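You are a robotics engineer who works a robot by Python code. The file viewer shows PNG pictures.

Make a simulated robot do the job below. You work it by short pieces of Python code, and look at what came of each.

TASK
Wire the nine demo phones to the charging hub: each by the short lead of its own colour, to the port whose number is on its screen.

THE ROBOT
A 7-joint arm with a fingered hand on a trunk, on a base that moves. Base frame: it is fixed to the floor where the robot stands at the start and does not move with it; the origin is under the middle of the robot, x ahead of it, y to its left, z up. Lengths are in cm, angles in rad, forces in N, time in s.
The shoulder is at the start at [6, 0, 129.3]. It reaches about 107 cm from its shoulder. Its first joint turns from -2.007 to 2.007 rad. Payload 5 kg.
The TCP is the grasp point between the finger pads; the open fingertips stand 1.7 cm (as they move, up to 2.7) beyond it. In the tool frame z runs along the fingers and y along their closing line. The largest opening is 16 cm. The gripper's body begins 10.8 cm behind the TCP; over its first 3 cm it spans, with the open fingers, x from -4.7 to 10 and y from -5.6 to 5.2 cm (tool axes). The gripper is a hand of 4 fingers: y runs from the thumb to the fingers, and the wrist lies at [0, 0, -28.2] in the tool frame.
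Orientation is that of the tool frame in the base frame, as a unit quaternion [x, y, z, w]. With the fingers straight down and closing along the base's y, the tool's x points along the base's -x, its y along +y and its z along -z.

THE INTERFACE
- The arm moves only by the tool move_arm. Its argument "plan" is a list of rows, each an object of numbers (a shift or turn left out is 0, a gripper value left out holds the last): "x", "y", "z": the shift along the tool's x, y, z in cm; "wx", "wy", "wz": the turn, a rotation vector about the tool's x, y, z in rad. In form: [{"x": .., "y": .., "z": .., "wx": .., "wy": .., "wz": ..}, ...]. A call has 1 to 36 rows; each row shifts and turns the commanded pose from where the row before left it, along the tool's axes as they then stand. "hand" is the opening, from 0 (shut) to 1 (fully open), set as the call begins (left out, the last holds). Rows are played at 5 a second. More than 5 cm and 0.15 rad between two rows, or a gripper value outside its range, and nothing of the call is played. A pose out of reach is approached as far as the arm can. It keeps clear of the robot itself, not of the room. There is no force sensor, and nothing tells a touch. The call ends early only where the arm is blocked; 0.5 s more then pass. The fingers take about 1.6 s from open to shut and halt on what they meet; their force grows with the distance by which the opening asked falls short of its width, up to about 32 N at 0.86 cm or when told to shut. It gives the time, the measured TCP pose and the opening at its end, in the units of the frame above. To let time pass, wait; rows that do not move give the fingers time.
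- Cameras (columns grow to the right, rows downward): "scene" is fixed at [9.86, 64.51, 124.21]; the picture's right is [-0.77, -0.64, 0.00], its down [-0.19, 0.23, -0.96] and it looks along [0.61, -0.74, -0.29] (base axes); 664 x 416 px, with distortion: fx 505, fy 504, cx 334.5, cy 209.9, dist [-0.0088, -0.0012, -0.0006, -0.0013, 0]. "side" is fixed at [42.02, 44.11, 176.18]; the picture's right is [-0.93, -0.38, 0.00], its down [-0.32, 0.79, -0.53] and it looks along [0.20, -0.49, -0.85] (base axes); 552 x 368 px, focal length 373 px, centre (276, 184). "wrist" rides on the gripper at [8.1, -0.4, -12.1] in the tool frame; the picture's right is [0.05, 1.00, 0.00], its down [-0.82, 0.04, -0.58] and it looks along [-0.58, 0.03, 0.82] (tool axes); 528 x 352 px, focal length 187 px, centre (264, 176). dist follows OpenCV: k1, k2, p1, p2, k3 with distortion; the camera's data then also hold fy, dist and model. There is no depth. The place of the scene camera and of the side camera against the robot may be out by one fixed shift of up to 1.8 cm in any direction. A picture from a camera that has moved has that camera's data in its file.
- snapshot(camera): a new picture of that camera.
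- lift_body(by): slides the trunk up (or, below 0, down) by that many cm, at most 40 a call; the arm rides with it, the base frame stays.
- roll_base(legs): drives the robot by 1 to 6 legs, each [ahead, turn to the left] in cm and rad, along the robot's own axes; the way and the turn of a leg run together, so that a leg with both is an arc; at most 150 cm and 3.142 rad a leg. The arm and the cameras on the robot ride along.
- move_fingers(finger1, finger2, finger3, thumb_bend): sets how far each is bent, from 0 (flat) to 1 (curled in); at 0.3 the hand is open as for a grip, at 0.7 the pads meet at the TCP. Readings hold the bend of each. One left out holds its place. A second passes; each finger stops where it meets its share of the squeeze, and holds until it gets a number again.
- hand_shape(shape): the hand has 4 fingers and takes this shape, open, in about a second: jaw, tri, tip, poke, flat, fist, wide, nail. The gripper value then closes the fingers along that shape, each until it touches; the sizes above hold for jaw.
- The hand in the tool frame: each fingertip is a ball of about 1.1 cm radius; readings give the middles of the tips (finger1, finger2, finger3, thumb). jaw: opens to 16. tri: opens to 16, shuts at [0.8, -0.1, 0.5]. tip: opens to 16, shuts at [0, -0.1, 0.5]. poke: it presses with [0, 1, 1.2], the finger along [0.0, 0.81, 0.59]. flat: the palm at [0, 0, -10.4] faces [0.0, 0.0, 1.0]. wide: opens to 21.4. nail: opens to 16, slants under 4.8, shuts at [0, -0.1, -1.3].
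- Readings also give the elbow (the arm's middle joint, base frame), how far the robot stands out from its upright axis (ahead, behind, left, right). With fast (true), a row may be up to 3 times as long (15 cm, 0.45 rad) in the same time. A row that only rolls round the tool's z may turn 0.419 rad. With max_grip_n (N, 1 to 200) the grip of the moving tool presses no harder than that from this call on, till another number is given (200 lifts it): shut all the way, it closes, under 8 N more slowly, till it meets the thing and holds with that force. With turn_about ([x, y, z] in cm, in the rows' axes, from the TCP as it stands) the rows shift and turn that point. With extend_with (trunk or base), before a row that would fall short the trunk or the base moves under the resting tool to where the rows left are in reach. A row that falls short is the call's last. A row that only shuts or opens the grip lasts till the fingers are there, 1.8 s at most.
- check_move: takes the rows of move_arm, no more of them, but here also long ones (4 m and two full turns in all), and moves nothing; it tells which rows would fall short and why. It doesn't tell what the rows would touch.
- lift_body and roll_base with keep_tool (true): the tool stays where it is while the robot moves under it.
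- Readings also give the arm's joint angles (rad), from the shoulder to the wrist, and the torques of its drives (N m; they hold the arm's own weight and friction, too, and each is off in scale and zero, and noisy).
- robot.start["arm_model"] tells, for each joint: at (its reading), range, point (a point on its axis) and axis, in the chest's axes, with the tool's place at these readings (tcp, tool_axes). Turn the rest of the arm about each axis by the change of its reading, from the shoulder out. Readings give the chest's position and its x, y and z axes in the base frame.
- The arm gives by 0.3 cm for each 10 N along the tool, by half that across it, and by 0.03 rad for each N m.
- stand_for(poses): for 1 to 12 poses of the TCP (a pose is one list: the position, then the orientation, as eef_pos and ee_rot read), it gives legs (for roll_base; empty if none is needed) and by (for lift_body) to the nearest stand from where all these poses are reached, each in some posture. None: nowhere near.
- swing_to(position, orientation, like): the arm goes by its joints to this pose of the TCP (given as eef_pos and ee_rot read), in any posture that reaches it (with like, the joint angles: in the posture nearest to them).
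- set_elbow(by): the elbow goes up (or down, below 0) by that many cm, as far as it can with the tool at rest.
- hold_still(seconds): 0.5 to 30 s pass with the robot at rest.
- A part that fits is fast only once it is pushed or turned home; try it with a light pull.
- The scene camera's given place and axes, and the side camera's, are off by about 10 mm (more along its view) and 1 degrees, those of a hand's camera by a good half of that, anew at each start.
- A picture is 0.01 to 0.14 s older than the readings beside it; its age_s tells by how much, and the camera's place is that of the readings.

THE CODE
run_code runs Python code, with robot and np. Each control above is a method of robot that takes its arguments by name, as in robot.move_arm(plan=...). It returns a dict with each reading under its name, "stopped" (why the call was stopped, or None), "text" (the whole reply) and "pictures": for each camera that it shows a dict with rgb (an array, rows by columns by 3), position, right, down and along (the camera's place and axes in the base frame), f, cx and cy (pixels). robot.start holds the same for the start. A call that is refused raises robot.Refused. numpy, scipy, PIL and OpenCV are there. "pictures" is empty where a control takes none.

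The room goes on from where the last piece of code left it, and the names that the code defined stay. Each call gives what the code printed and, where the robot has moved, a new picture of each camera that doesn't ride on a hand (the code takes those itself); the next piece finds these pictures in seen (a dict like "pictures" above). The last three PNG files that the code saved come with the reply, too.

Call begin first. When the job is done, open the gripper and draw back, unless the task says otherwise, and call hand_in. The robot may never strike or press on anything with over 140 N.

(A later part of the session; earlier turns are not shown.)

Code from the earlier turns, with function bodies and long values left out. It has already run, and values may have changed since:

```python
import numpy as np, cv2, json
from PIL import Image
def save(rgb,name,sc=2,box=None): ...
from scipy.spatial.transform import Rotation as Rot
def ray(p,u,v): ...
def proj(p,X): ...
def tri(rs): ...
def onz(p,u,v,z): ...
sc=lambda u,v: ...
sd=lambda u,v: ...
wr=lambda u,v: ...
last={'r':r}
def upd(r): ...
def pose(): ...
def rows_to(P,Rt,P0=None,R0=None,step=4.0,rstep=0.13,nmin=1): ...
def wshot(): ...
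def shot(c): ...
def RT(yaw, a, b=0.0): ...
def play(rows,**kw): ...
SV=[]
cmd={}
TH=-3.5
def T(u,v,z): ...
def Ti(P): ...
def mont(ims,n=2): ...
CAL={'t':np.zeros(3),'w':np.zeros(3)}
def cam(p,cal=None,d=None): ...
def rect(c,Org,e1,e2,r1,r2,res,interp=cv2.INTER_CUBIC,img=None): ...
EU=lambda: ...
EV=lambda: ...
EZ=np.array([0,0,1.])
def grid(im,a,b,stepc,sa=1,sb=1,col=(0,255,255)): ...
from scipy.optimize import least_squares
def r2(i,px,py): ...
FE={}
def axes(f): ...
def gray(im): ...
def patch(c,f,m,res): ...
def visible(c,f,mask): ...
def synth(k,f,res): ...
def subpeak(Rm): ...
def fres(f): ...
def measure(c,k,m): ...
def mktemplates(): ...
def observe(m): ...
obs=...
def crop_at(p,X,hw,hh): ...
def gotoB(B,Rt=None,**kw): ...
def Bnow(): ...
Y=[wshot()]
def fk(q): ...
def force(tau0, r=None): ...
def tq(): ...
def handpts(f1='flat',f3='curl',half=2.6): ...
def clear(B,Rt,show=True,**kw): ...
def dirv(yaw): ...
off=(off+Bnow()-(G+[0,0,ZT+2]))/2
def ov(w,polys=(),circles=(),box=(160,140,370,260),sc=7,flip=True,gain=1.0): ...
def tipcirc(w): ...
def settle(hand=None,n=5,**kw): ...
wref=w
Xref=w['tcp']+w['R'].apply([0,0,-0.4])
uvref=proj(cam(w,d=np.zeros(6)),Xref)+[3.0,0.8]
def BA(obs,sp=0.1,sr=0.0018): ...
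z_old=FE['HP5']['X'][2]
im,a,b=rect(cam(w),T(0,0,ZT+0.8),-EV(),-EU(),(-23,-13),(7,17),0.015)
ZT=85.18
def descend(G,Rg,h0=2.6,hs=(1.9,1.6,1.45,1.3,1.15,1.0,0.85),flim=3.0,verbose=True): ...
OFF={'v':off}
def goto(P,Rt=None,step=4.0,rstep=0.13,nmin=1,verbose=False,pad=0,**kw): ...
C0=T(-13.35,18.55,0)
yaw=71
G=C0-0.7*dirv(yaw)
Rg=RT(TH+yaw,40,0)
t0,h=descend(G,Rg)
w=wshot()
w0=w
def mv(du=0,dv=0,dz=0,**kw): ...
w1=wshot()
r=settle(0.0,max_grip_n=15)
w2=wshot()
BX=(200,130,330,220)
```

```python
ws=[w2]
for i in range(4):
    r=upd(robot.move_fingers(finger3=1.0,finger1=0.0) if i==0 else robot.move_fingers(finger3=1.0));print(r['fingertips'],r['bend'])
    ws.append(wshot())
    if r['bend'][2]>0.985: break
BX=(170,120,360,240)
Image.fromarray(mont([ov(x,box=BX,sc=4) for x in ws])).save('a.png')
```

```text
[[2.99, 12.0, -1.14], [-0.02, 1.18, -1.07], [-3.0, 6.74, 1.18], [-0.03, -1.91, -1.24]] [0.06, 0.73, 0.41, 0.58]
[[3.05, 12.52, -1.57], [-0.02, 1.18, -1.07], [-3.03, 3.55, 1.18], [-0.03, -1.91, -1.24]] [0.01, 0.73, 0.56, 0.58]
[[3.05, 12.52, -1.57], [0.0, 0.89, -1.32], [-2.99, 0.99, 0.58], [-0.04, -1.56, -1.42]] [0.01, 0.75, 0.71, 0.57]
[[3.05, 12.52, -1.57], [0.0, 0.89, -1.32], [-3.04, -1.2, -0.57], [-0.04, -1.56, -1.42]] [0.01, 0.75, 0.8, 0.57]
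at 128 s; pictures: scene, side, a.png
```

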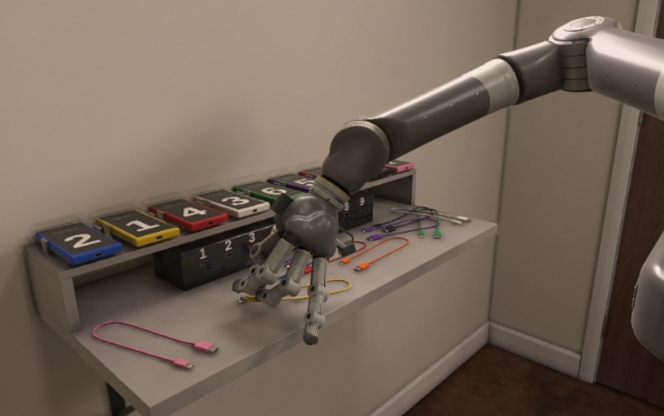

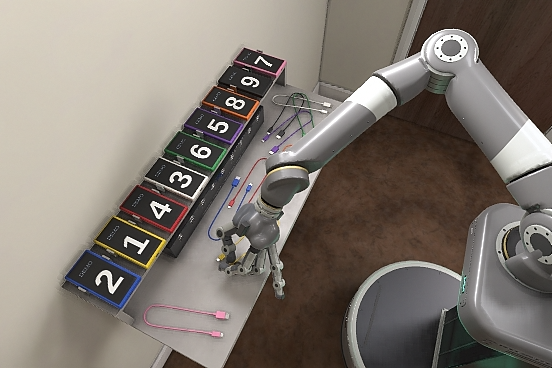

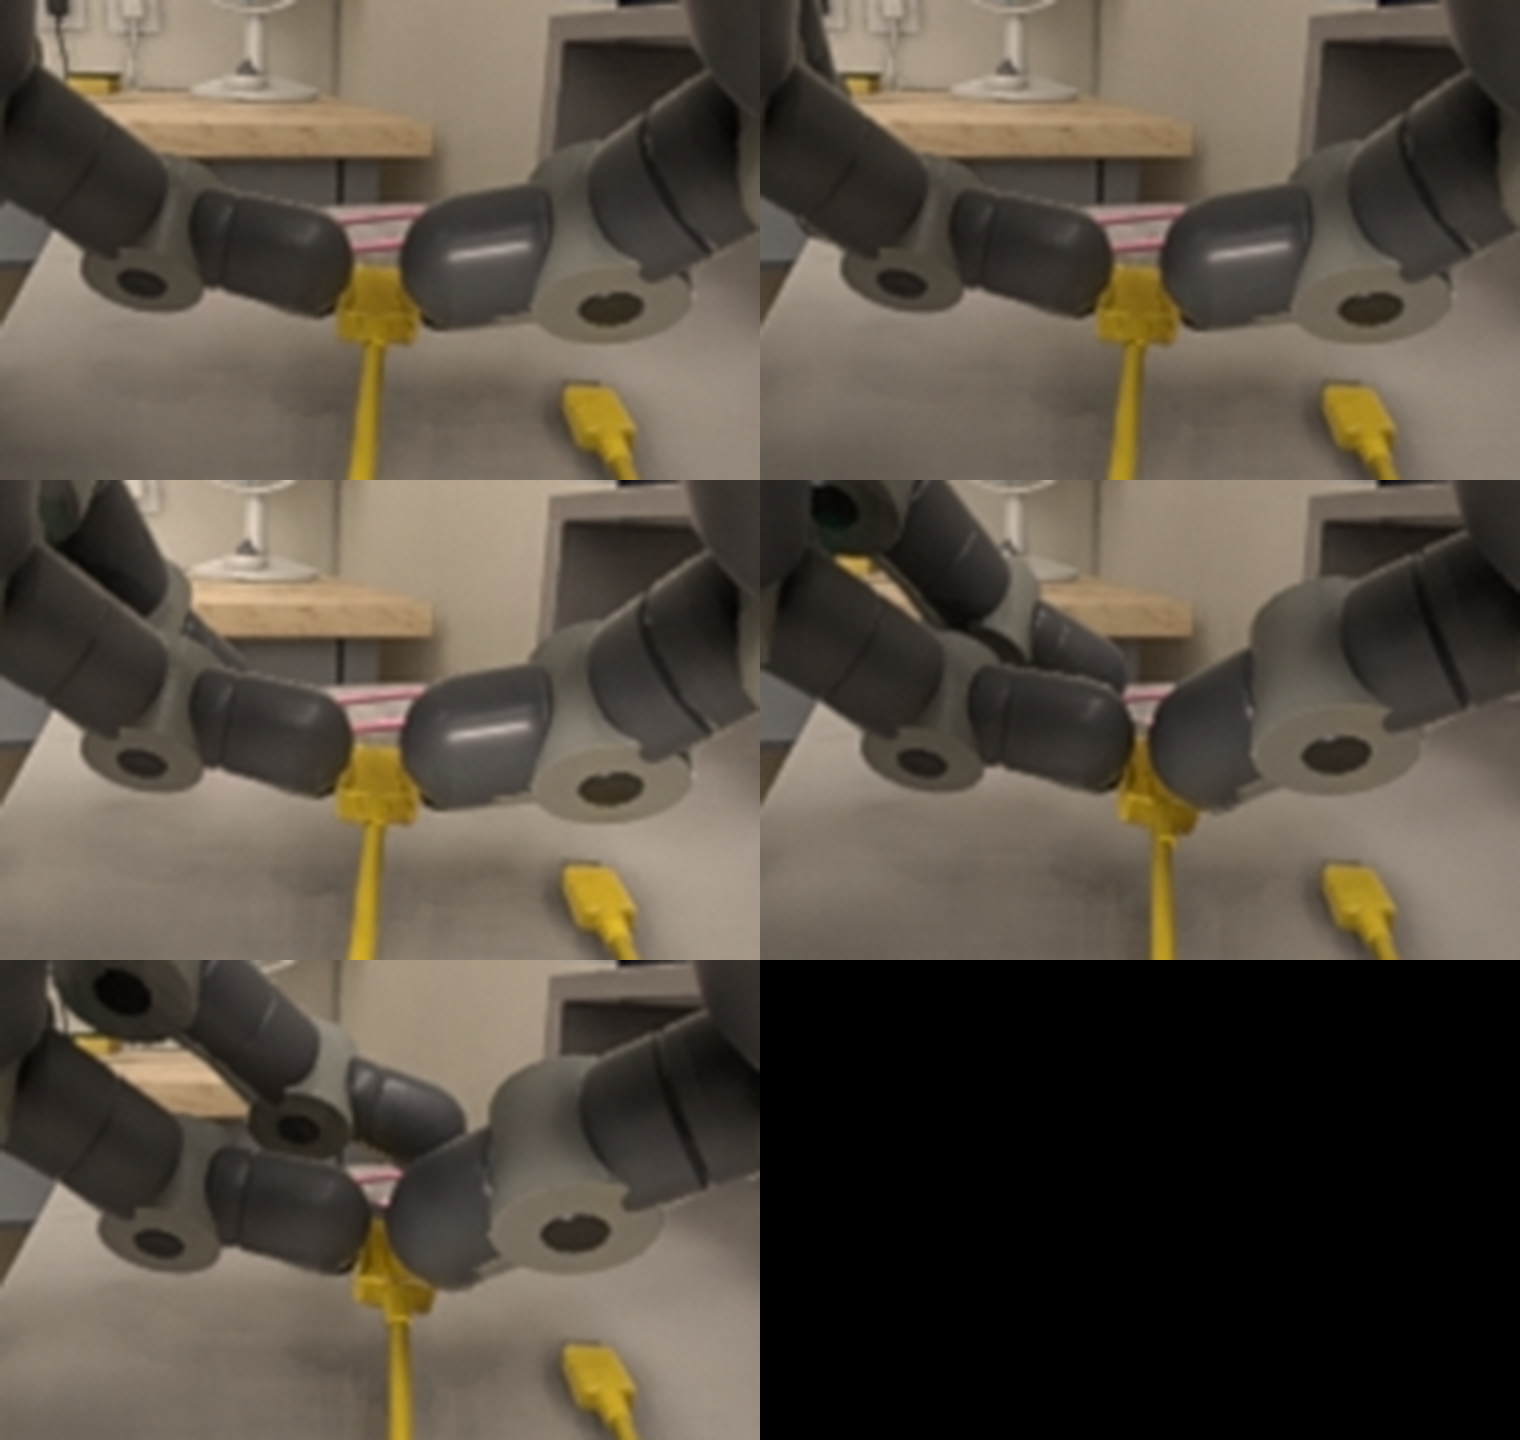

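```python
mv(dz=-1.8,step=0.8)
r=settle(0.2);print(r['fingertips'],r['bend'],r['shape'])
mv(dz=6,step=1.5);gotoB(Bnow()+[0,0,3],RT(TH+yaw,10))
r=settle(0.08);print(r['fingertips'],r['bend'],r['shape'])
ws=[wshot()];lab=['start']
r=upd(robot.move_fingers(finger3=0.0,finger1=0.0));r=upd(robot.hold_still(seconds=5));ws.append(wshot());lab.append('flat wait');print(r['fingertips'],r['bend'])
for b in (0.4,0.5,0.6,0.7,0.8,0.9,1.0):
    r=upd(robot.move_fingers(finger3=b));r=upd(robot.hold_still(seconds=2));ws.append(wshot());lab.append(str(b));print(b,r['fingertips'],r['bend'])
BX=(160,120,340,240)
Image.fromarray(mont([cv2.putText(ov(x,box=BX,sc=3),l,(5,20),0,0.7,(0,255,255),2) for x,l in zip(ws,lab)],3)).save('a.png')
```

```text
[[2.98, 12.55, -1.5], [-0.06, 2.72, -1.18], [-3.03, 12.54, -1.47], [-0.01, -2.9, -1.37]] [0.02, 0.67, 0.02, 0.53] nail
[[2.94, 12.38, -1.54], [-0.03, 1.58, -1.21], [-3.01, 12.42, -1.4], [0.03, -1.82, -1.41]] [0.02, 0.72, 0.01, 0.57] nail
[[2.94, 12.38, -1.54], [-0.03, 1.58, -1.21], [-3.01, 12.79, -1.83], [0.03, -1.82, -1.41]] [0.02, 0.72, 0.0, 0.57]
0.4 [[2.94, 12.38, -1.54], [-0.03, 1.58, -1.21], [-3.01, 9.37, 0.37], [0.03, -1.82, -1.41]] [0.02, 0.72, 0.27, 0.57]
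0.5 [[2.94, 12.38, -1.54], [-0.03, 1.58, -1.21], [-3.05, 5.04, 0.58], [0.03, -1.82, -1.41]] [0.02, 0.72, 0.5, 0.57]
0.6 [[2.94, 12.38, -1.54], [-0.03, 1.58, -1.21], [-3.01, 3.19, 0.65], [0.03, -1.82, -1.41]] [0.02, 0.72, 0.6, 0.57]
0.7 [[2.94, 12.38, -1.54], [-0.03, 1.58, -1.21], [-2.95, 1.1, 0.61], [0.03, -1.82, -1.41]] [0.02, 0.72, 0.7, 0.54]
0.8 [[2.94, 12.38, -1.54], [-0.03, 1.58, -1.21], [-2.99, -0.9, -1.04], [0.03, -1.82, -1.41]] [0.02, 0.72, 0.8, 0.54]
0.9 [[2.94, 12.38, -1.54], [-0.03, 1.58, -1.21], [-3.08, -2.08, -3.07], [0.03, -1.82, -1.41]] [0.02, 0.72, 0.9, 0.54]
1.0 [[2.94, 12.38, -1.54], [-0.03, 1.58, -1.21], [-2.96, -2.67, -5.34], [0.06, -1.95, -1.46]] [0.02, 0.72, 1.0, 0.59]
at 167 s; pictures: scene, side, a.png
```

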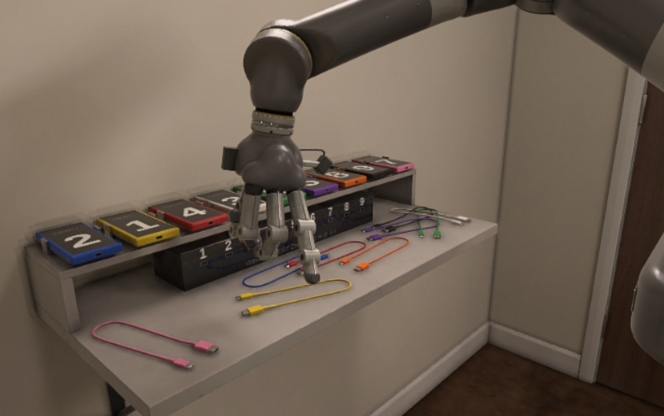

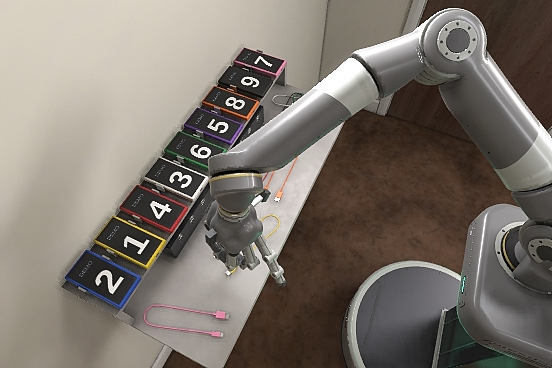

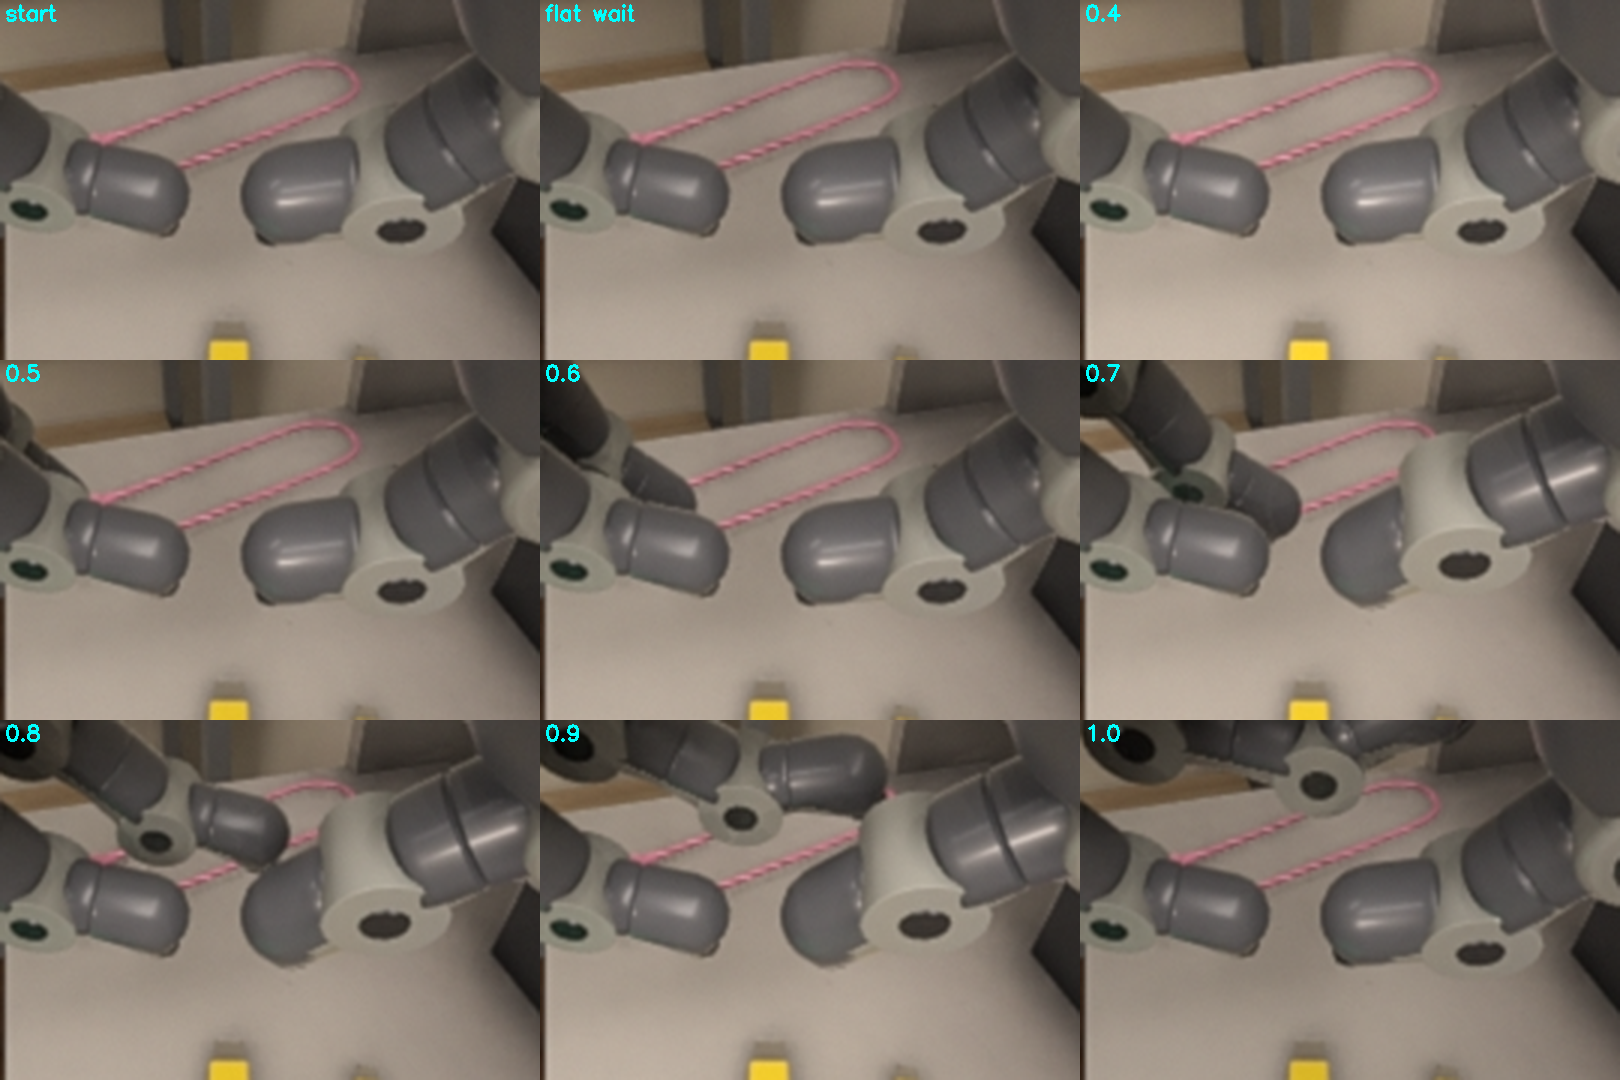

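```python
ws=[];lab=[]
def step(l,**kw):
    r=upd(robot.move_fingers(**kw));r=upd(robot.hold_still(seconds=1));ws.append(wshot());lab.append(l);print(l,r['fingertips'][1:],r['bend'],r['shape'])
step('f2 .69',finger2=0.69)
step('f2 .74',finger2=0.74)
step('th .55',thumb_bend=0.55)
step('th .62',thumb_bend=0.62)
step('th .70 f2 .68',thumb_bend=0.70,finger2=0.68)
step('th .80 f2 .55',thumb_bend=0.8,finger2=0.55)
step('th .90 f2 .5',thumb_bend=0.9,finger2=0.5)
step('th .5 f2 .72',thumb_bend=0.5,finger2=0.72)
step('th .5 f2 .8',thumb_bend=0.5,finger2=0.8)
BX=(160,120,340,240)
Image.fromarray(mont([cv2.putText(ov(x,box=BX,sc=3),l,(5,20),0,0.7,(0,255,255),2) for x,l in zip(ws,lab)],3)).save('a.png')
```

```text
f2 .69 [[-0.02, 0.33, -0.28], [-2.96, -2.67, -5.34], [0.08, -1.93, -1.35]] [0.02, 0.75, 1.0, 0.59] fingers
f2 .74 [[0.02, 0.2, -0.01], [-2.96, -2.67, -5.34], [0.08, -1.93, -1.35]] [0.02, 0.74, 1.0, 0.6] fingers
th .55 [[0.02, 0.2, -0.01], [-2.96, -2.67, -5.34], [-0.01, -4.29, 0.41]] [0.02, 0.74, 1.0, 0.55] fingers
th .62 [[0.02, 0.2, -0.01], [-2.96, -2.67, -5.34], [-0.05, -2.88, 0.4]] [0.02, 0.74, 1.0, 0.62] fingers
th .70 f2 .68 [[0.03, 1.51, 0.52], [-2.96, -2.67, -5.34], [0.0, -1.37, 0.4]] [0.02, 0.68, 1.0, 0.7] fingers
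th .80 f2 .55 [[0.02, 3.99, 0.66], [-2.96, -2.67, -5.34], [0.03, 0.92, -1.38]] [0.02, 0.55, 1.0, 0.81] fingers
th .90 f2 .5 [[-0.01, 4.98, 0.67], [-2.96, -2.67, -5.34], [-0.04, 2.27, -3.61]] [0.02, 0.5, 1.0, 0.92] fingers
th .5 f2 .72 [[-0.04, 1.41, 0.5], [-2.96, -2.67, -5.34], [-0.02, -3.87, 0.46]] [0.02, 0.69, 1.0, 0.57] fingers
th .5 f2 .8 [[-0.01, -1.04, -1.04], [-2.96, -2.67, -5.34], [0.01, -5.22, 0.46]] [0.02, 0.8, 1.0, 0.5] fingers
at 186 s; pictures: scene, side, a.png
```

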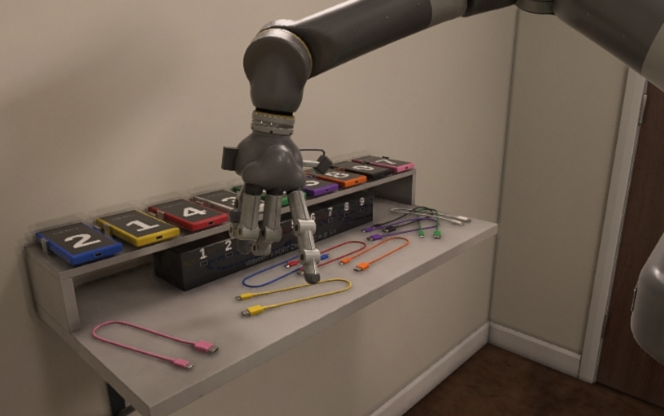

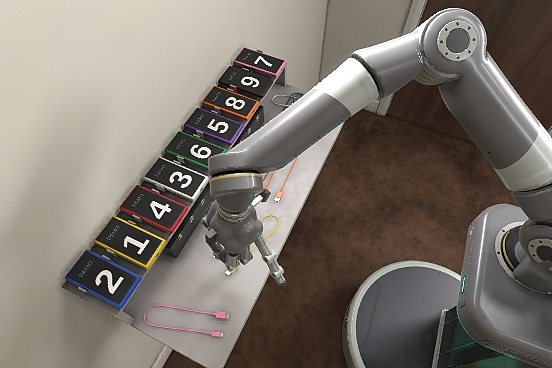

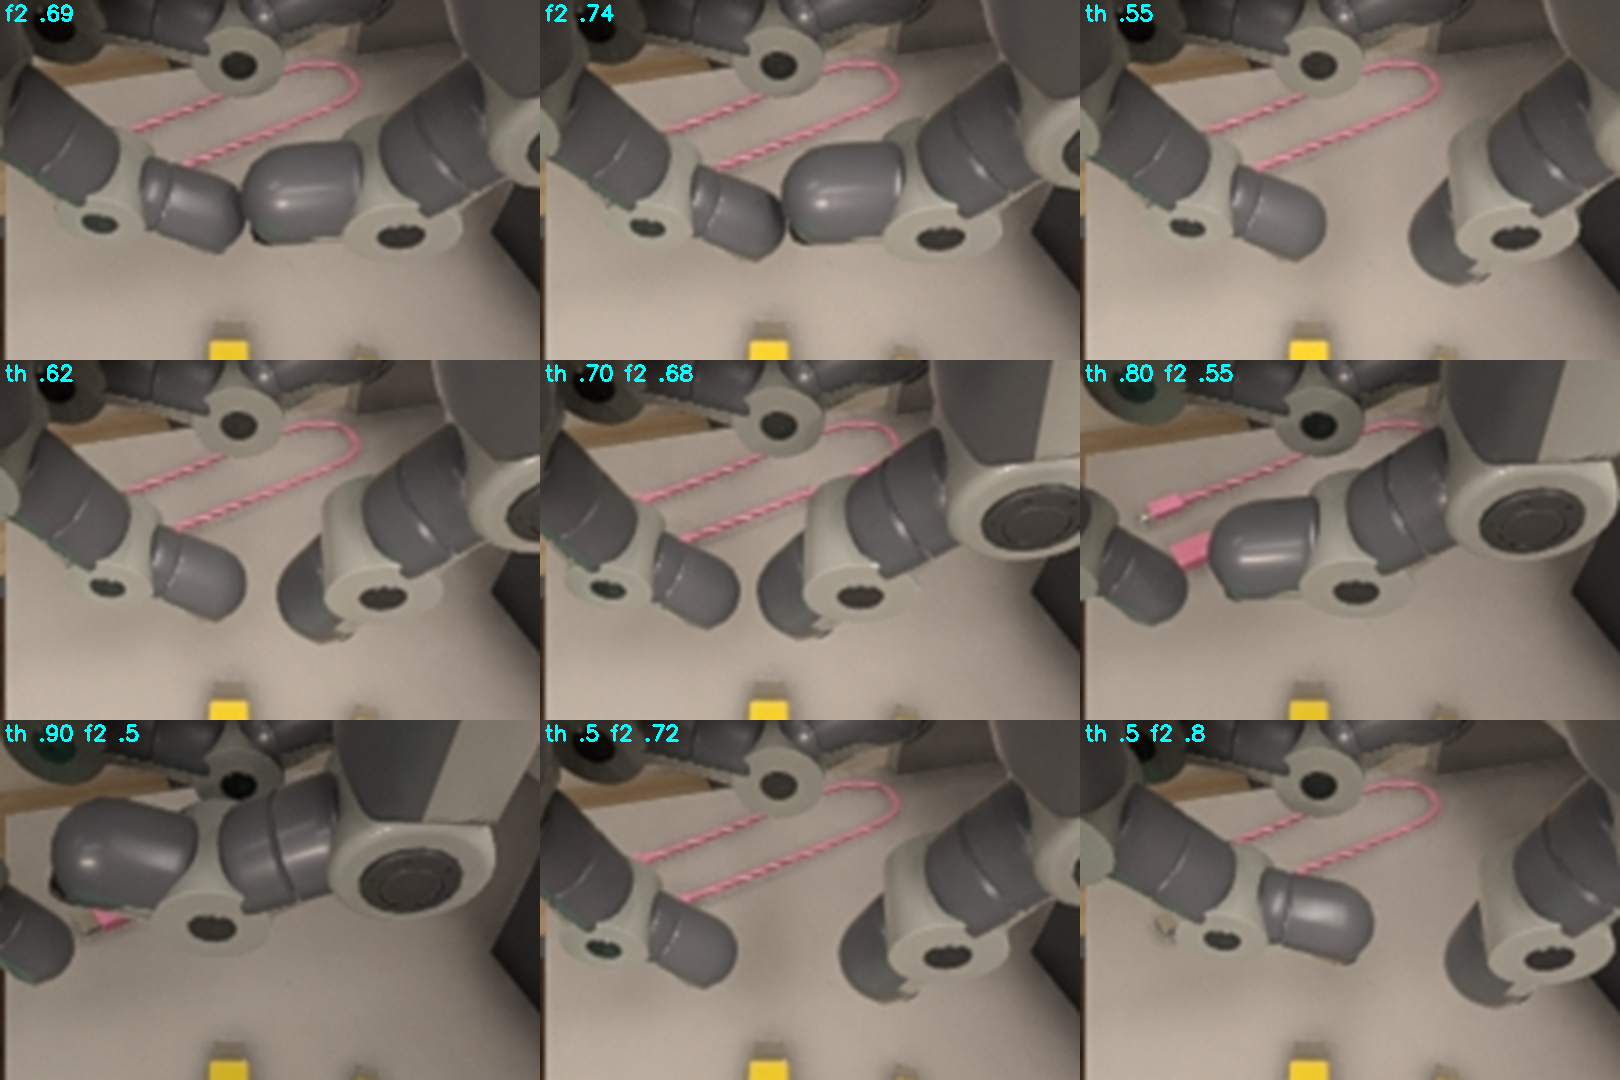

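```python
r=upd(robot.hand_shape(shape='nail'));r=upd(robot.hold_still(seconds=2))
r=settle(0.17);print(r['fingertips'],r['gripper_width'])
gotoB(G+[0,0,ZT+4.5]-OFF['v']-1.5*dirv(yaw),RT(TH+yaw,10),pad=1)
w=wshot()
im,a,b=rect(cam(w),T(0,0,ZT+0.8),-EV(),-EU(),(-23,-13),(7,17),0.015)
Image.fromarray(grid(im,a,b,1,-1,-1,(0,160,160))).save('b.png')
Image.fromarray(ov(w,circles=tipcirc(w),box=(200,130,330,220),sc=9)).save('a.png')
```

```text
[[2.94, 12.38, -1.54], [-0.01, 2.42, -1.22], [-2.98, 12.47, -1.48], [-0.03, -2.69, -1.39]] 2.85
at 194 s; pictures: scene, side, b.png, a.png
```

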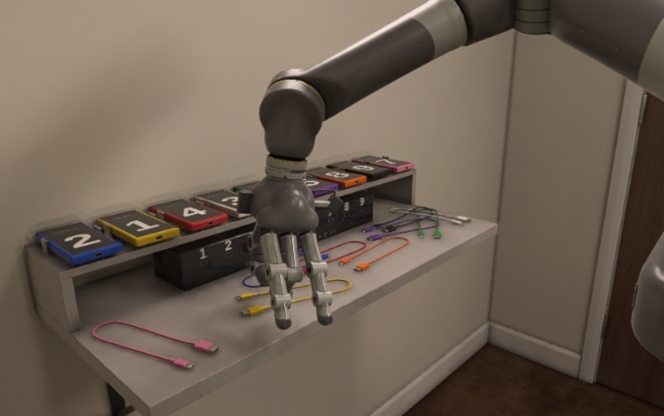

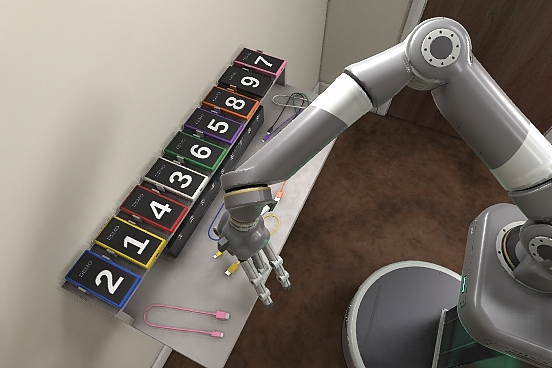

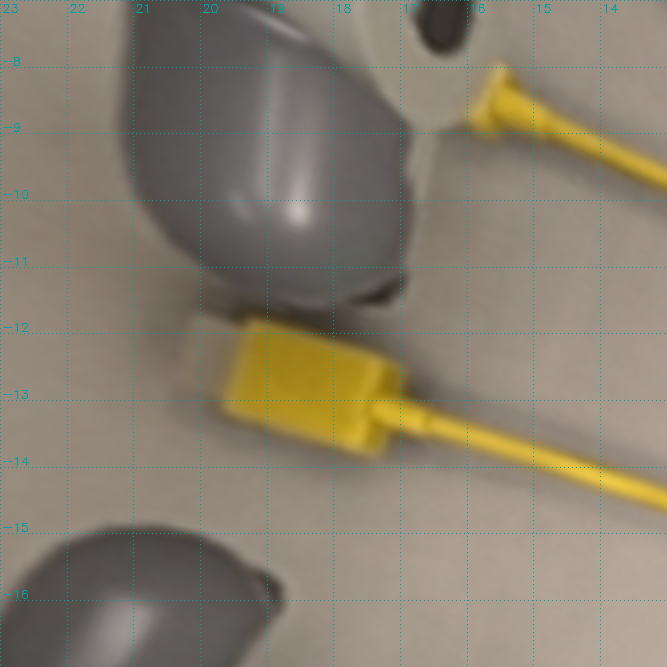

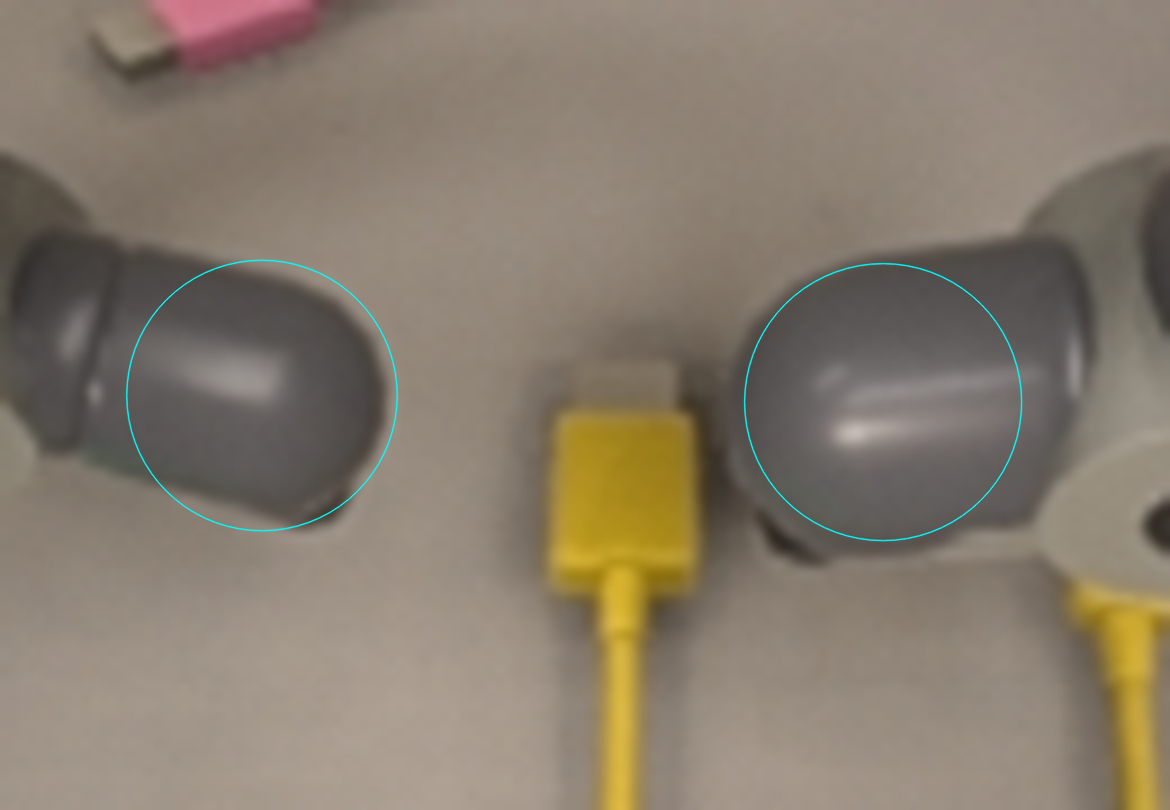

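```python
from scipy.special import ndtr
from scipy.spatial import ConvexHull
from scipy import ndimage as ndi
DIM={'A':np.array([2.0,1.6,0.8]),'C':np.array([1.8,1.1,0.6])}
SHELL={'A':(1.1,1.2,0.45),'C':(0.7,0.83,0.25)}
RHO=0.08;PSF=0.75
SG=np.array([[a,b,c] for a in(-1,1) for b in(-1,1) for c in(-1,1)],float)
FACES={(0,1):[4,5,7,6],(0,-1):[0,1,3,2],(1,1):[2,3,7,6],(1,-1):[0,1,5,4],(2,1):[1,3,7,5],(2,-1):[0,2,6,4]}
def polyd(pts,xx,yy):
    c=pts.mean(0);e=np.roll(pts,-1,0)-pts;n=np.stack([e[:,1],-e[:,0]],1);n/=np.linalg.norm(n,axis=1,keepdims=True)+1e-9
    n*=np.sign(((c-pts)*n).sum(1)+1e-12)[:,None]
    return (xx[None]-pts[:,0,None,None])*n[:,0,None,None]+(yy[None]-pts[:,1,None,None])*n[:,1,None,None]
def hullcov(uv,xx,yy,off=0.0,s=None):
    h=uv[ConvexHull(uv).vertices];d=polyd(h,xx,yy)+off
    k=4.0;dm=d.min(0);dm=dm-np.log(np.exp(-k*(d-dm)).sum(0))/k*0.5
    return ndtr(dm/(s or PSF))
def cylpts(x0,x1,r0,r1):
    t=np.arange(8)*np.pi/4
    return np.concatenate([np.stack([np.full(8,x),r*np.cos(t),r*np.sin(t)],1) for x,r in((x0,r0),(x1,r1))])
def render(c,P,Rp,kind,xx,yy,dim=None):
    dim=DIM[kind] if dim is None else dim
    M=Rp.as_matrix();zc=(P-c['position'])@c['along']
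    S=hullcov(proj(c,P+(SG*(dim/2-RHO))@M.T),xx,yy,RHO*c['f']/zc)
    uv=proj(c,P+(SG*(dim/2-RHO*0.3))@M.T);v=M.T@(c['position']-P)
    fs=[]
    for ax in range(3):
        sg=1 if v[ax]>0 else -1
        if abs(v[ax])<dim[ax]/2+0.3: fs.append(np.zeros_like(xx));continue
        fs.append(ndtr((polyd(uv[FACES[(ax,sg)]],xx,yy).min(0))/(PSF*1.2))+1e-12)
    fs=np.array(fs);fs/=fs.sum(0)+1e-30
    rl=hullcov(proj(c,P+cylpts(-dim[0]/2,-dim[0]/2-0.8,RELIEF[kind],RELIEF[kind])@M.T),xx,yy)
    if v[0]<0: a=list(fs*S*(1-rl))+[rl]
    else: a=list(fs*S)+[rl*(1-S)]
    return np.array(a)
RELIEF={'A':0.24,'C':0.24}
def balls(w,c):
    c0=cam(w,d=np.zeros(6));out=[]
    for t,rr in zip(w['tips'][[1,3]],(1.0,1.2)):
        X=w['tcp']+w['R'].apply(t);z=(X-c0['position'])@c0['along'];out.append((proj(c0,X),187.4*rr/z))
    return out
def prep(w,c,P,Rp,kind,grow=2.0,useballs=True):
    dim=DIM[kind];M=Rp.as_matrix()
    uv=proj(c,P+np.vstack([SG*dim/2,[[-dim[0]/2-0.9,0,0]]])@M.T)
    x0,y0=np.maximum(np.floor(uv.min(0)).astype(int)-9,0);x1,y1=np.minimum(np.ceil(uv.max(0)).astype(int)+9,[528,352])
    xx,yy=np.meshgrid(np.arange(x0,x1)+0.5,np.arange(y0,y1)+0.5)
    I=c['rgb'][y0:y1,x0:x1].astype(float)
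    tot=render(c,P,Rp,kind,xx,yy).sum(0)
    cab=hullcov(proj(c,P+cylpts(-dim[0]/2-0.75,-dim[0]/2-4,0.3,0.8)@M.T),xx,yy)>0.1
    dout=ndi.distance_transform_edt(tot<0.5)
    occ=np.zeros_like(xx,bool)
    if useballs:
        for (u,rr),sg in zip(balls(w,c),(1,-1)):
            occ|=np.hypot(xx-u[0],yy-u[1])<rr+1.6
            occ|=((xx-u[0])*sg>0)&(np.abs(yy-u[1])<rr+2.5)
    bgm=((dout>grow)&~cab).astype(float)
    if useballs: bgm=bgm*np.where(ndi.binary_erosion(occ,iterations=1,border_value=1)|occ,0.02,1)
    Bg=np.stack([ndi.gaussian_filter(I[...,k]*bgm,1.3)+1e-3*ndi.gaussian_filter(I[...,k]*bgm,4) for k in range(3)],-1)/(ndi.gaussian_filter(bgm,1.3)+1e-3*ndi.gaussian_filter(bgm,4)+1e-12)[...,None]
    W=(dout<=grow+1)&~cab&~occ
    return xx,yy,I,Bg,W
def imres(c,P,Rp,kind,pre,dim=None):
    xx,yy,I,Bg,W=pre
    a=render(c,P,Rp,kind,xx,yy,dim)[:,W].T
    y=I[W]-(1-a.sum(1))[:,None]*Bg[W]
    mean=np.linalg.lstsq(a.sum(1,keepdims=True),y,rcond=None)[0]
    col=mean+np.linalg.solve(a.T@a+0.05*np.eye(4),a.T@(y-a.sum(1,keepdims=True)@mean))
    e=y-a@col
    l=e.mean(1,keepdims=True)
    return np.concatenate([(l/6.0).ravel(),((e-l)/4.0).ravel()])
def fitplug(w,P,Rp,kind,sp=(0.5,0.5,0.5),sr=(10,10,10),c=None,useballs=True,iters=4,ret=False):
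    # priors in the plug's own axes (cm, deg)
    c=c or cam(w);P0,R0=np.array(P,float),Rp;x=np.zeros(6);sig=np.concatenate([sp,np.radians(sr)])
    get=lambda x:(P0+R0.apply(x[:3]),R0*Rot.from_rotvec(x[3:]))
    for it in range(iters):
        pre=prep(w,c,*get(x),kind,grow=3.0 if it==0 else 2.0,useballs=useballs)
        so=least_squares(lambda y:np.concatenate([imres(c,*get(y*sig),kind,pre)/2.5,y]),x/sig,loss='soft_l1',f_scale=1.0,diff_step=None,max_nfev=12)
        x=so.x*sig
    sd=np.sqrt(np.diag(np.linalg.inv(so.jac.T@so.jac)))*sig;sd[3:]=np.degrees(sd[3:])
    info=dict(rms=float(np.sqrt((so.fun[:-6]**2).mean())*2.5),sd=sd,dx=np.concatenate([x[:3],np.degrees(x[3:])]))
    return (*get(x),info)
def wire(c,P,Rp,kind,col=(0,255,255)):
    dim=DIM[kind];M=Rp.as_matrix();out=[]
    uv=proj(c,P+(SG*dim/2)@M.T)
    for f in((2,1),(0,-1)): out.append((uv[FACES[f]+FACES[f][:1]],col))
    sh=np.array(SHELL[kind]);uv=proj(c,P+(SG*sh/2+[dim[0]/2+sh[0]/2,0,0])@M.T)
    for f in((2,1),(0,1)): out.append((uv[FACES[f]+FACES[f][:1]],(255,0,255)))
    return out
def RP(yaw): return Rot.from_euler('z',TH+yaw,degrees=True)
def ypr(Rp):
    e=Rp.as_euler('ZYX',degrees=True);return np.array([(e[0]-TH+180)%360-180,-e[1],e[2]])  # yaw, nose-up pitch, roll
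def ovp(w,P,Rp,kind,c=None,hw=36,hh=30,sc=7,extra=(),gain=1.0):
    c=c or cam(w);u,v=np.int32(proj(c,P));u=int(np.clip(u,hw,528-hw));v=int(np.clip(v,hh,352-hh))
    return ov(w,wire(c,P,Rp,kind)+list(extra),box=(u-hw,v-hh,u+hw,v+hh),sc=sc,gain=gain)
# joint fit of the sizes from several views of the yellow plugs (before they were touched)
for kind,P,views in(('A',T(-12.8,18.4,ZT+0.4),Y+[SV[7],SV[10]]),('C',T(-9.05,16.85,ZT+0.3),Y+[SV[7],SV[6]])):
    fits=[fitplug(v,P,RP(71),kind,sp=(0.5,0.5,0.05),sr=(0.3,0.3,5),useballs=False) for v in views]
    for f in fits: print(kind,Ti(f[0]),ypr(f[1]),f[2]['rms'])
    for it in range(2):
        pres=[prep(v,cam(v),f[0],f[1],kind,useballs=False) for v,f in zip(views,fits)]
        def fun(x):
            out=[]
            for j,(v,f,pre) in enumerate(zip(views,fits,pres)):
                y=x[3+3*j:6+3*j];Pp=f[0]+[y[0],y[1],0];Pp[2]=ZT+x[2]/2
                out.append(imres(cam(v),Pp,Rot.from_euler('z',y[2])*f[1],kind,pre,x[:3]))
            return np.concatenate(out)
        so=least_squares(fun,np.concatenate([DIM[kind],np.zeros(3*len(views))]),loss='soft_l1',f_scale=2.5,max_nfev=15);print(kind,np.round(so.x[:3],3).tolist())
    Image.fromarray(mont([ovp(v,f[0],f[1],kind,sc=4) for v,f in zip(views,fits)],5)).save('a.png' if kind=='A' else 'b.png')
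```

```text
A [-12.87  18.69  85.33] [69.35 -0.03 -0.05] 1.3086035189488472
A [-12.64  18.81  84.96] [69.49 -0.   -0.05] 1.2229448775422318
A [-12.51  19.69  84.53] [68.06  8.66 -2.19] 1.133075834416493
A [-12.39  18.79  84.84] [73.54  6.17 -0.16] 1.3170180139268015
A [-12.9   18.53  85.64] [69.89 -5.92 -1.81] 1.533075267977042
A [2.028, 1.535, 0.643]
A [2.028, 1.535, 0.643]
C [-9.11 17.05 85.42] [72.17 -0.01  0.04] 1.2317410960307797
C [-8.74 17.24 84.82] [72.08 -0.02  0.14] 1.1096745707598625
C [-8.52 17.7  84.77] [72.01  0.08  0.17] 1.1815228249719325
C [-7.89 17.42 84.29] [72.56  0.03 -2.52] 1.3719416704641942
C [-8.94 16.91 85.37] [73.27 -0.07 -0.17] 1.266245799640272
C [1.74, 0.967, 1.377]
C [1.74, 0.967, 1.377]
at 194 s; pictures: a.png, b.png
```

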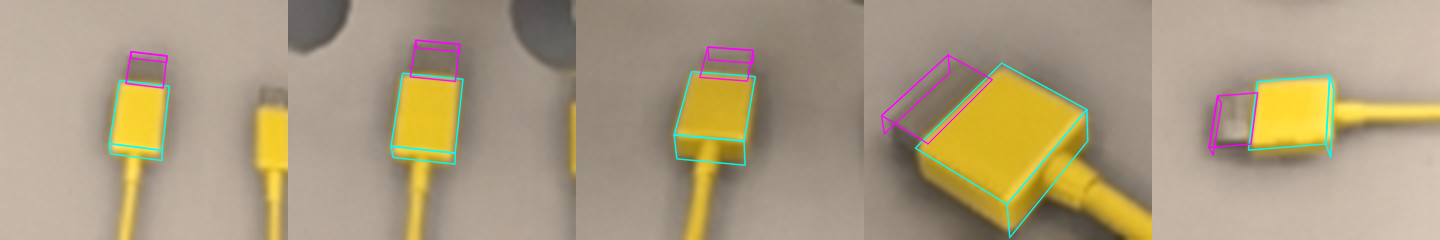

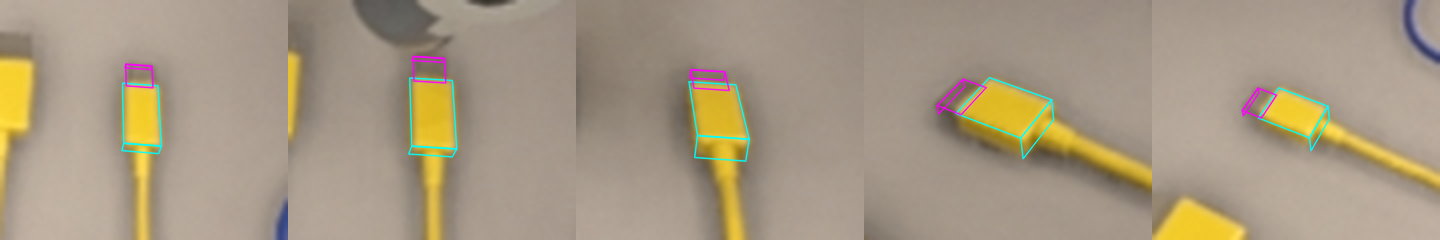

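```python
def rob(r): return r*np.sqrt(2/(np.sqrt(1+r*r)+1))
def fitplug(w,P,Rp,kind,sp=(0.5,0.5,0.5),sr=(10,10,10),c=None,useballs=True,iters=4):
    c=c or cam(w);P0,R0=np.array(P,float),Rp;x=np.zeros(6);sig=np.concatenate([sp,np.radians(sr)])
    get=lambda x:(P0+R0.apply(x[:3]),R0*Rot.from_rotvec(x[3:]))
    for it in range(iters):
        pre=prep(w,c,*get(x),kind,grow=3.0 if it==0 else 2.0,useballs=useballs)
        so=least_squares(lambda y:np.concatenate([rob(imres(c,*get(y*sig),kind,pre)/1.5)*0.3,y]),x/sig,max_nfev=12)
        x=so.x*sig
    sd=np.sqrt(np.diag(np.linalg.inv(so.jac.T@so.jac)))*sig;sd[3:]=np.degrees(sd[3:])
    info=dict(rms=float(np.sqrt((so.fun[:-6]**2).mean())*5),sd=sd,dx=np.concatenate([x[:3],np.degrees(x[3:])]))
    return (*get(x),info)
DIM={'A':np.array([2.0,1.52,0.7]),'C':np.array([1.75,1.0,0.55])}
for kind,P,views in(('A',T(-12.8,18.4,0),Y+[SV[7],SV[10],SV[6]]),('C',T(-9.05,16.85,0),Y+[SV[7],SV[6],SV[12]])):
  for it in range(2):
    P[2]=ZT+DIM[kind][2]/2
    fits=[fitplug(v,P,RP(71),kind,sp=(0.5,0.5,0.005),sr=(0.05,0.05,5),useballs=False) for v in views]
    pres=[prep(v,cam(v),f[0],f[1],kind,useballs=False) for v,f in zip(views,fits)]
    def fun(x):
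        out=[]
        for j,(v,f,pre) in enumerate(zip(views,fits,pres)):
            y=x[3+3*j:6+3*j];Pp=f[0]+[y[0],y[1],0];Pp[2]=ZT+x[2]/2
            out.append(rob(imres(cam(v),Pp,Rot.from_euler('z',y[2])*f[1],kind,pre,x[:3])/1.5))
        return np.concatenate(out)
    so=least_squares(fun,np.concatenate([DIM[kind],np.zeros(3*len(views))]),max_nfev=15);print(kind,np.round(so.x[:3],3).tolist());DIM[kind]=so.x[:3]
  for f in fits: print(kind,Ti(f[0]),ypr(f[1]),f[2]['rms'])
  Image.fromarray(mont([ovp(v,f[0],f[1],kind,sc=7) for v,f in zip(views,fits)],3)).save('a.png' if kind=='A' else 'b.png')
```

```text
A [2.099, 1.529, 0.651]
A [2.114, 1.529, 0.647]
A [-12.92  18.6   85.51] [69.61  0.   -0.  ] 1.04248397759029
A [-12.7   18.56  85.51] [69.74  0.   -0.  ] 0.9729599913675784
A [-12.76  18.55  85.51] [69.82  0.   -0.  ] 1.0094474661699118
A [-12.83  18.4   85.51] [70.73  0.   -0.  ] 0.9650426955439579
A [-12.79  18.5   85.51] [71.08 -0.   -0.  ] 1.124686982896964
A [-12.8   18.45  85.51] [71.35 -0.   -0.  ] 0.9329436276061989
C [1.835, 1.052, 0.448]
C [1.844, 1.054, 0.445]
C [-9.08 17.07 85.4 ] [71.44 -0.    0.  ] 1.0157718845703718
C [-8.89 17.04 85.4 ] [71.51 -0.    0.  ] 0.9658077406974769
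C [-8.9  17.04 85.4 ] [71.57  0.    0.  ] 0.9501537393839211
C [-8.95 16.87 85.4 ] [71.13 -0.   -0.  ] 1.0447246230312548
C [-8.92 16.9  85.4 ] [71.64 -0.   -0.  ] 0.9667305887161961
C [-8.88 16.85 85.4 ] [71.18  0.    0.  ] 0.9981904882871435
at 194 s; pictures: a.png, b.png
```

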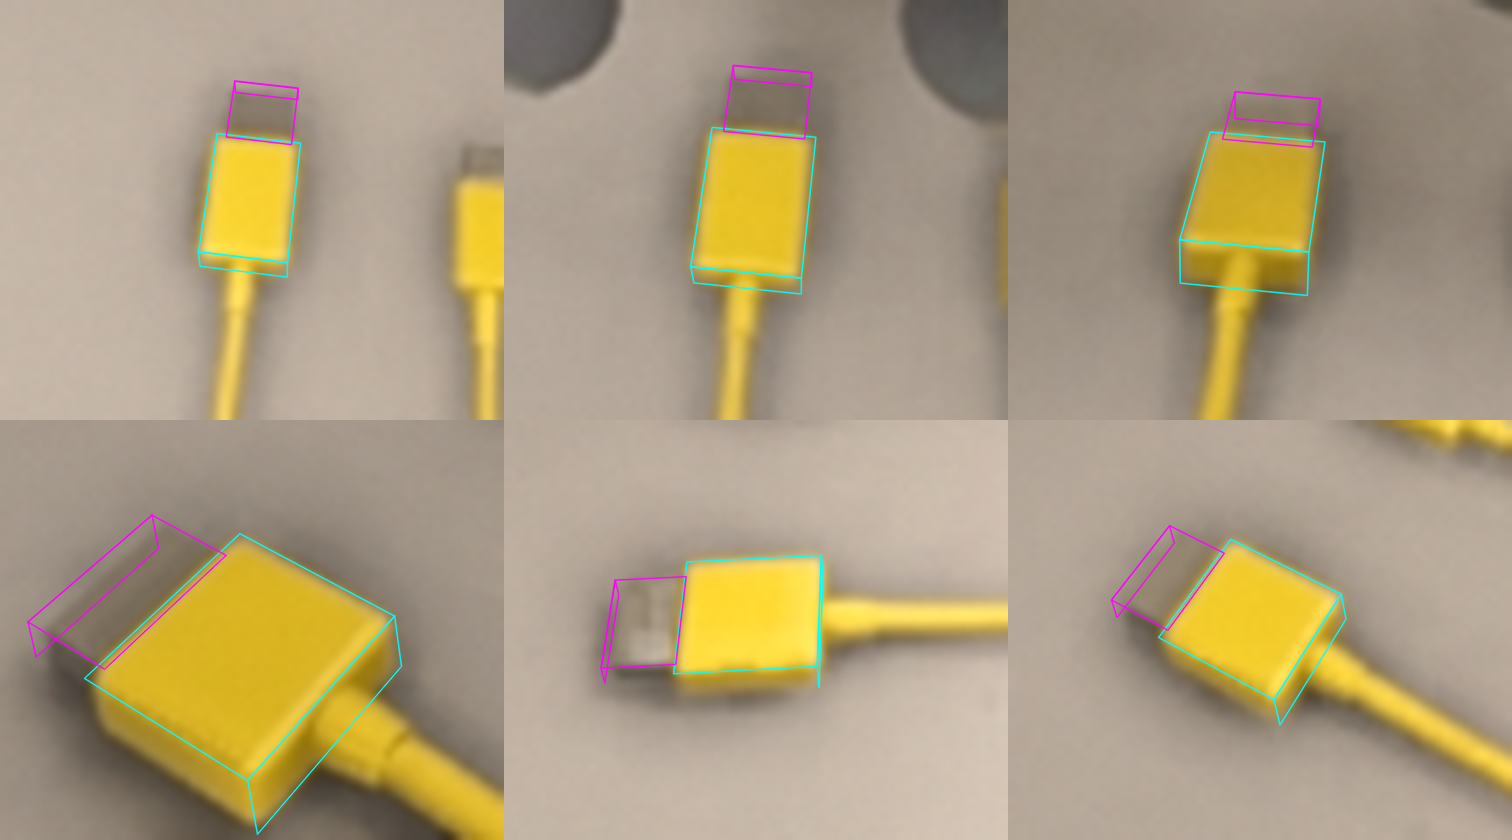

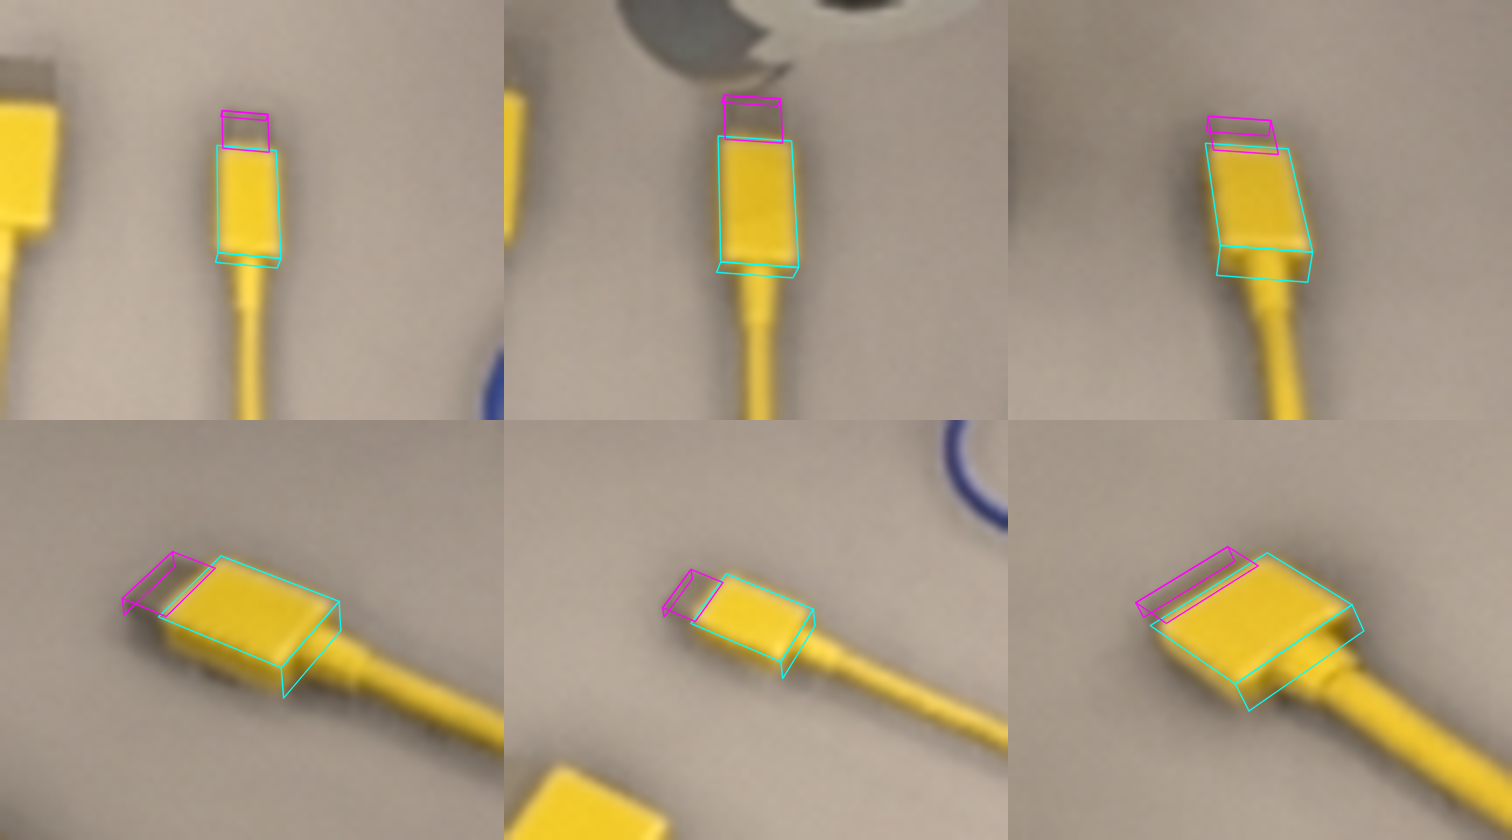

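```python
DIM={'A':np.array([2.1,1.53,0.66]),'C':np.array([1.83,1.05,0.47])};SHELL={'A':(1.05,1.2,0.45),'C':(0.68,0.83,0.25)}
def inhand(w,P,Rp):
    # plug pose in the tool frame (camera fixed to the tool)
    c=cam(w);c0=cam(w,d=np.zeros(6))
    M=np.stack([c['right'],c['down'],c['along']],1);M0=np.stack([c0['right'],c0['down'],c0['along']],1)
    Q=Rot.from_matrix(M0@M.T);P1=c0['position']+Q.apply(P-c['position'])
    return w['R'].inv().apply(P1-w['tcp']),w['R'].inv()*Q*Rp
def fromhand(w,Ph,Rh):
    c=cam(w);c0=cam(w,d=np.zeros(6))
    M=np.stack([c['right'],c['down'],c['along']],1);M0=np.stack([c0['right'],c0['down'],c0['along']],1)
    Q=Rot.from_matrix(M@M0.T);P1=w['tcp']+w['R'].apply(Ph)
    return c['position']+Q.apply(P1-c0['position']),Q*w['R']*Rh
def ballsinplug(w,P,Rp):
    Ph,Rh=inhand(w,P,Rp);return Rh.inv().apply(w['tips'][[1,3]]-Ph)
f0=fitplug(w0,T(-12.9,18.45,ZT+0.33),RP(71),'A',sp=(0.5,0.5,0.05),sr=(3,1,5));print(Ti(f0[0]),ypr(f0[1]),f0[2]);print(ballsinplug(w0,*f0[:2]))
H=inhand(w0,*f0[:2]);ims=[ovp(w0,*f0[:2],'A')]
for x in (w1,w2):
    P,Rp=fromhand(x,*H);f=fitplug(x,P,Rp,'A',sp=(0.08,0.2,0.3),sr=(10,15,5));print(Ti(f[0]),ypr(f[1]),f[2]);print(ballsinplug(x,*f[:2]));ims.append(ovp(x,*f[:2],'A'))
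Image.fromarray(mont(ims,3)).save('a.png')
f=fitplug(w,T(-12.8,18.45,ZT+0.33),RP(71),'A',sp=(0.5,0.5,0.005),sr=(0.05,0.05,8));print(Ti(f[0]),ypr(f[1]),f[2])
```

```text
[-12.87  18.45  85.5 ] [64.38 -0.36  0.35] {'rms': 0.8001675481639865, 'sd': array([0.15, 0.03, 0.04, 1.79, 0.7 , 1.39]), 'dx': array([ 0.01, -0.03, -0.01,  0.37,  0.34, -6.62])}
[[-0.82  1.63  0.81]
 [-0.65 -1.42  0.96]]
[-12.83  18.53  87.66] [65.24  7.08 -1.51] {'rms': 0.8571724024385667, 'sd': array([0.08, 0.04, 0.03, 1.83, 1.  , 2.18]), 'dx': array([ 0.02,  0.06, -0.04, -1.86, -7.47,  0.93])}
[[-0.7   1.55  1.  ]
 [-0.57 -1.51  1.04]]
[-12.83  18.54  87.63] [64.61  6.27 -0.76] {'rms': 0.7731090861662484, 'sd': array([0.08, 0.04, 0.03, 2.02, 0.98, 2.86]), 'dx': array([ 0.02,  0.07, -0.07, -1.14, -6.65,  0.35])}
[[-0.65  1.55  0.9 ]
 [-0.41 -1.53  0.99]]
[-12.72  18.62  85.51] [73.05 -0.    0.  ] {'rms': 1.0998653795094857, 'sd': array([0.01, 0.01, 0.  , 0.05, 0.05, 0.46]), 'dx': array([ 0.19, -0.02, -0.  ,  0.  ,  0.  ,  2.05])}
at 194 s; pictures: a.png
```

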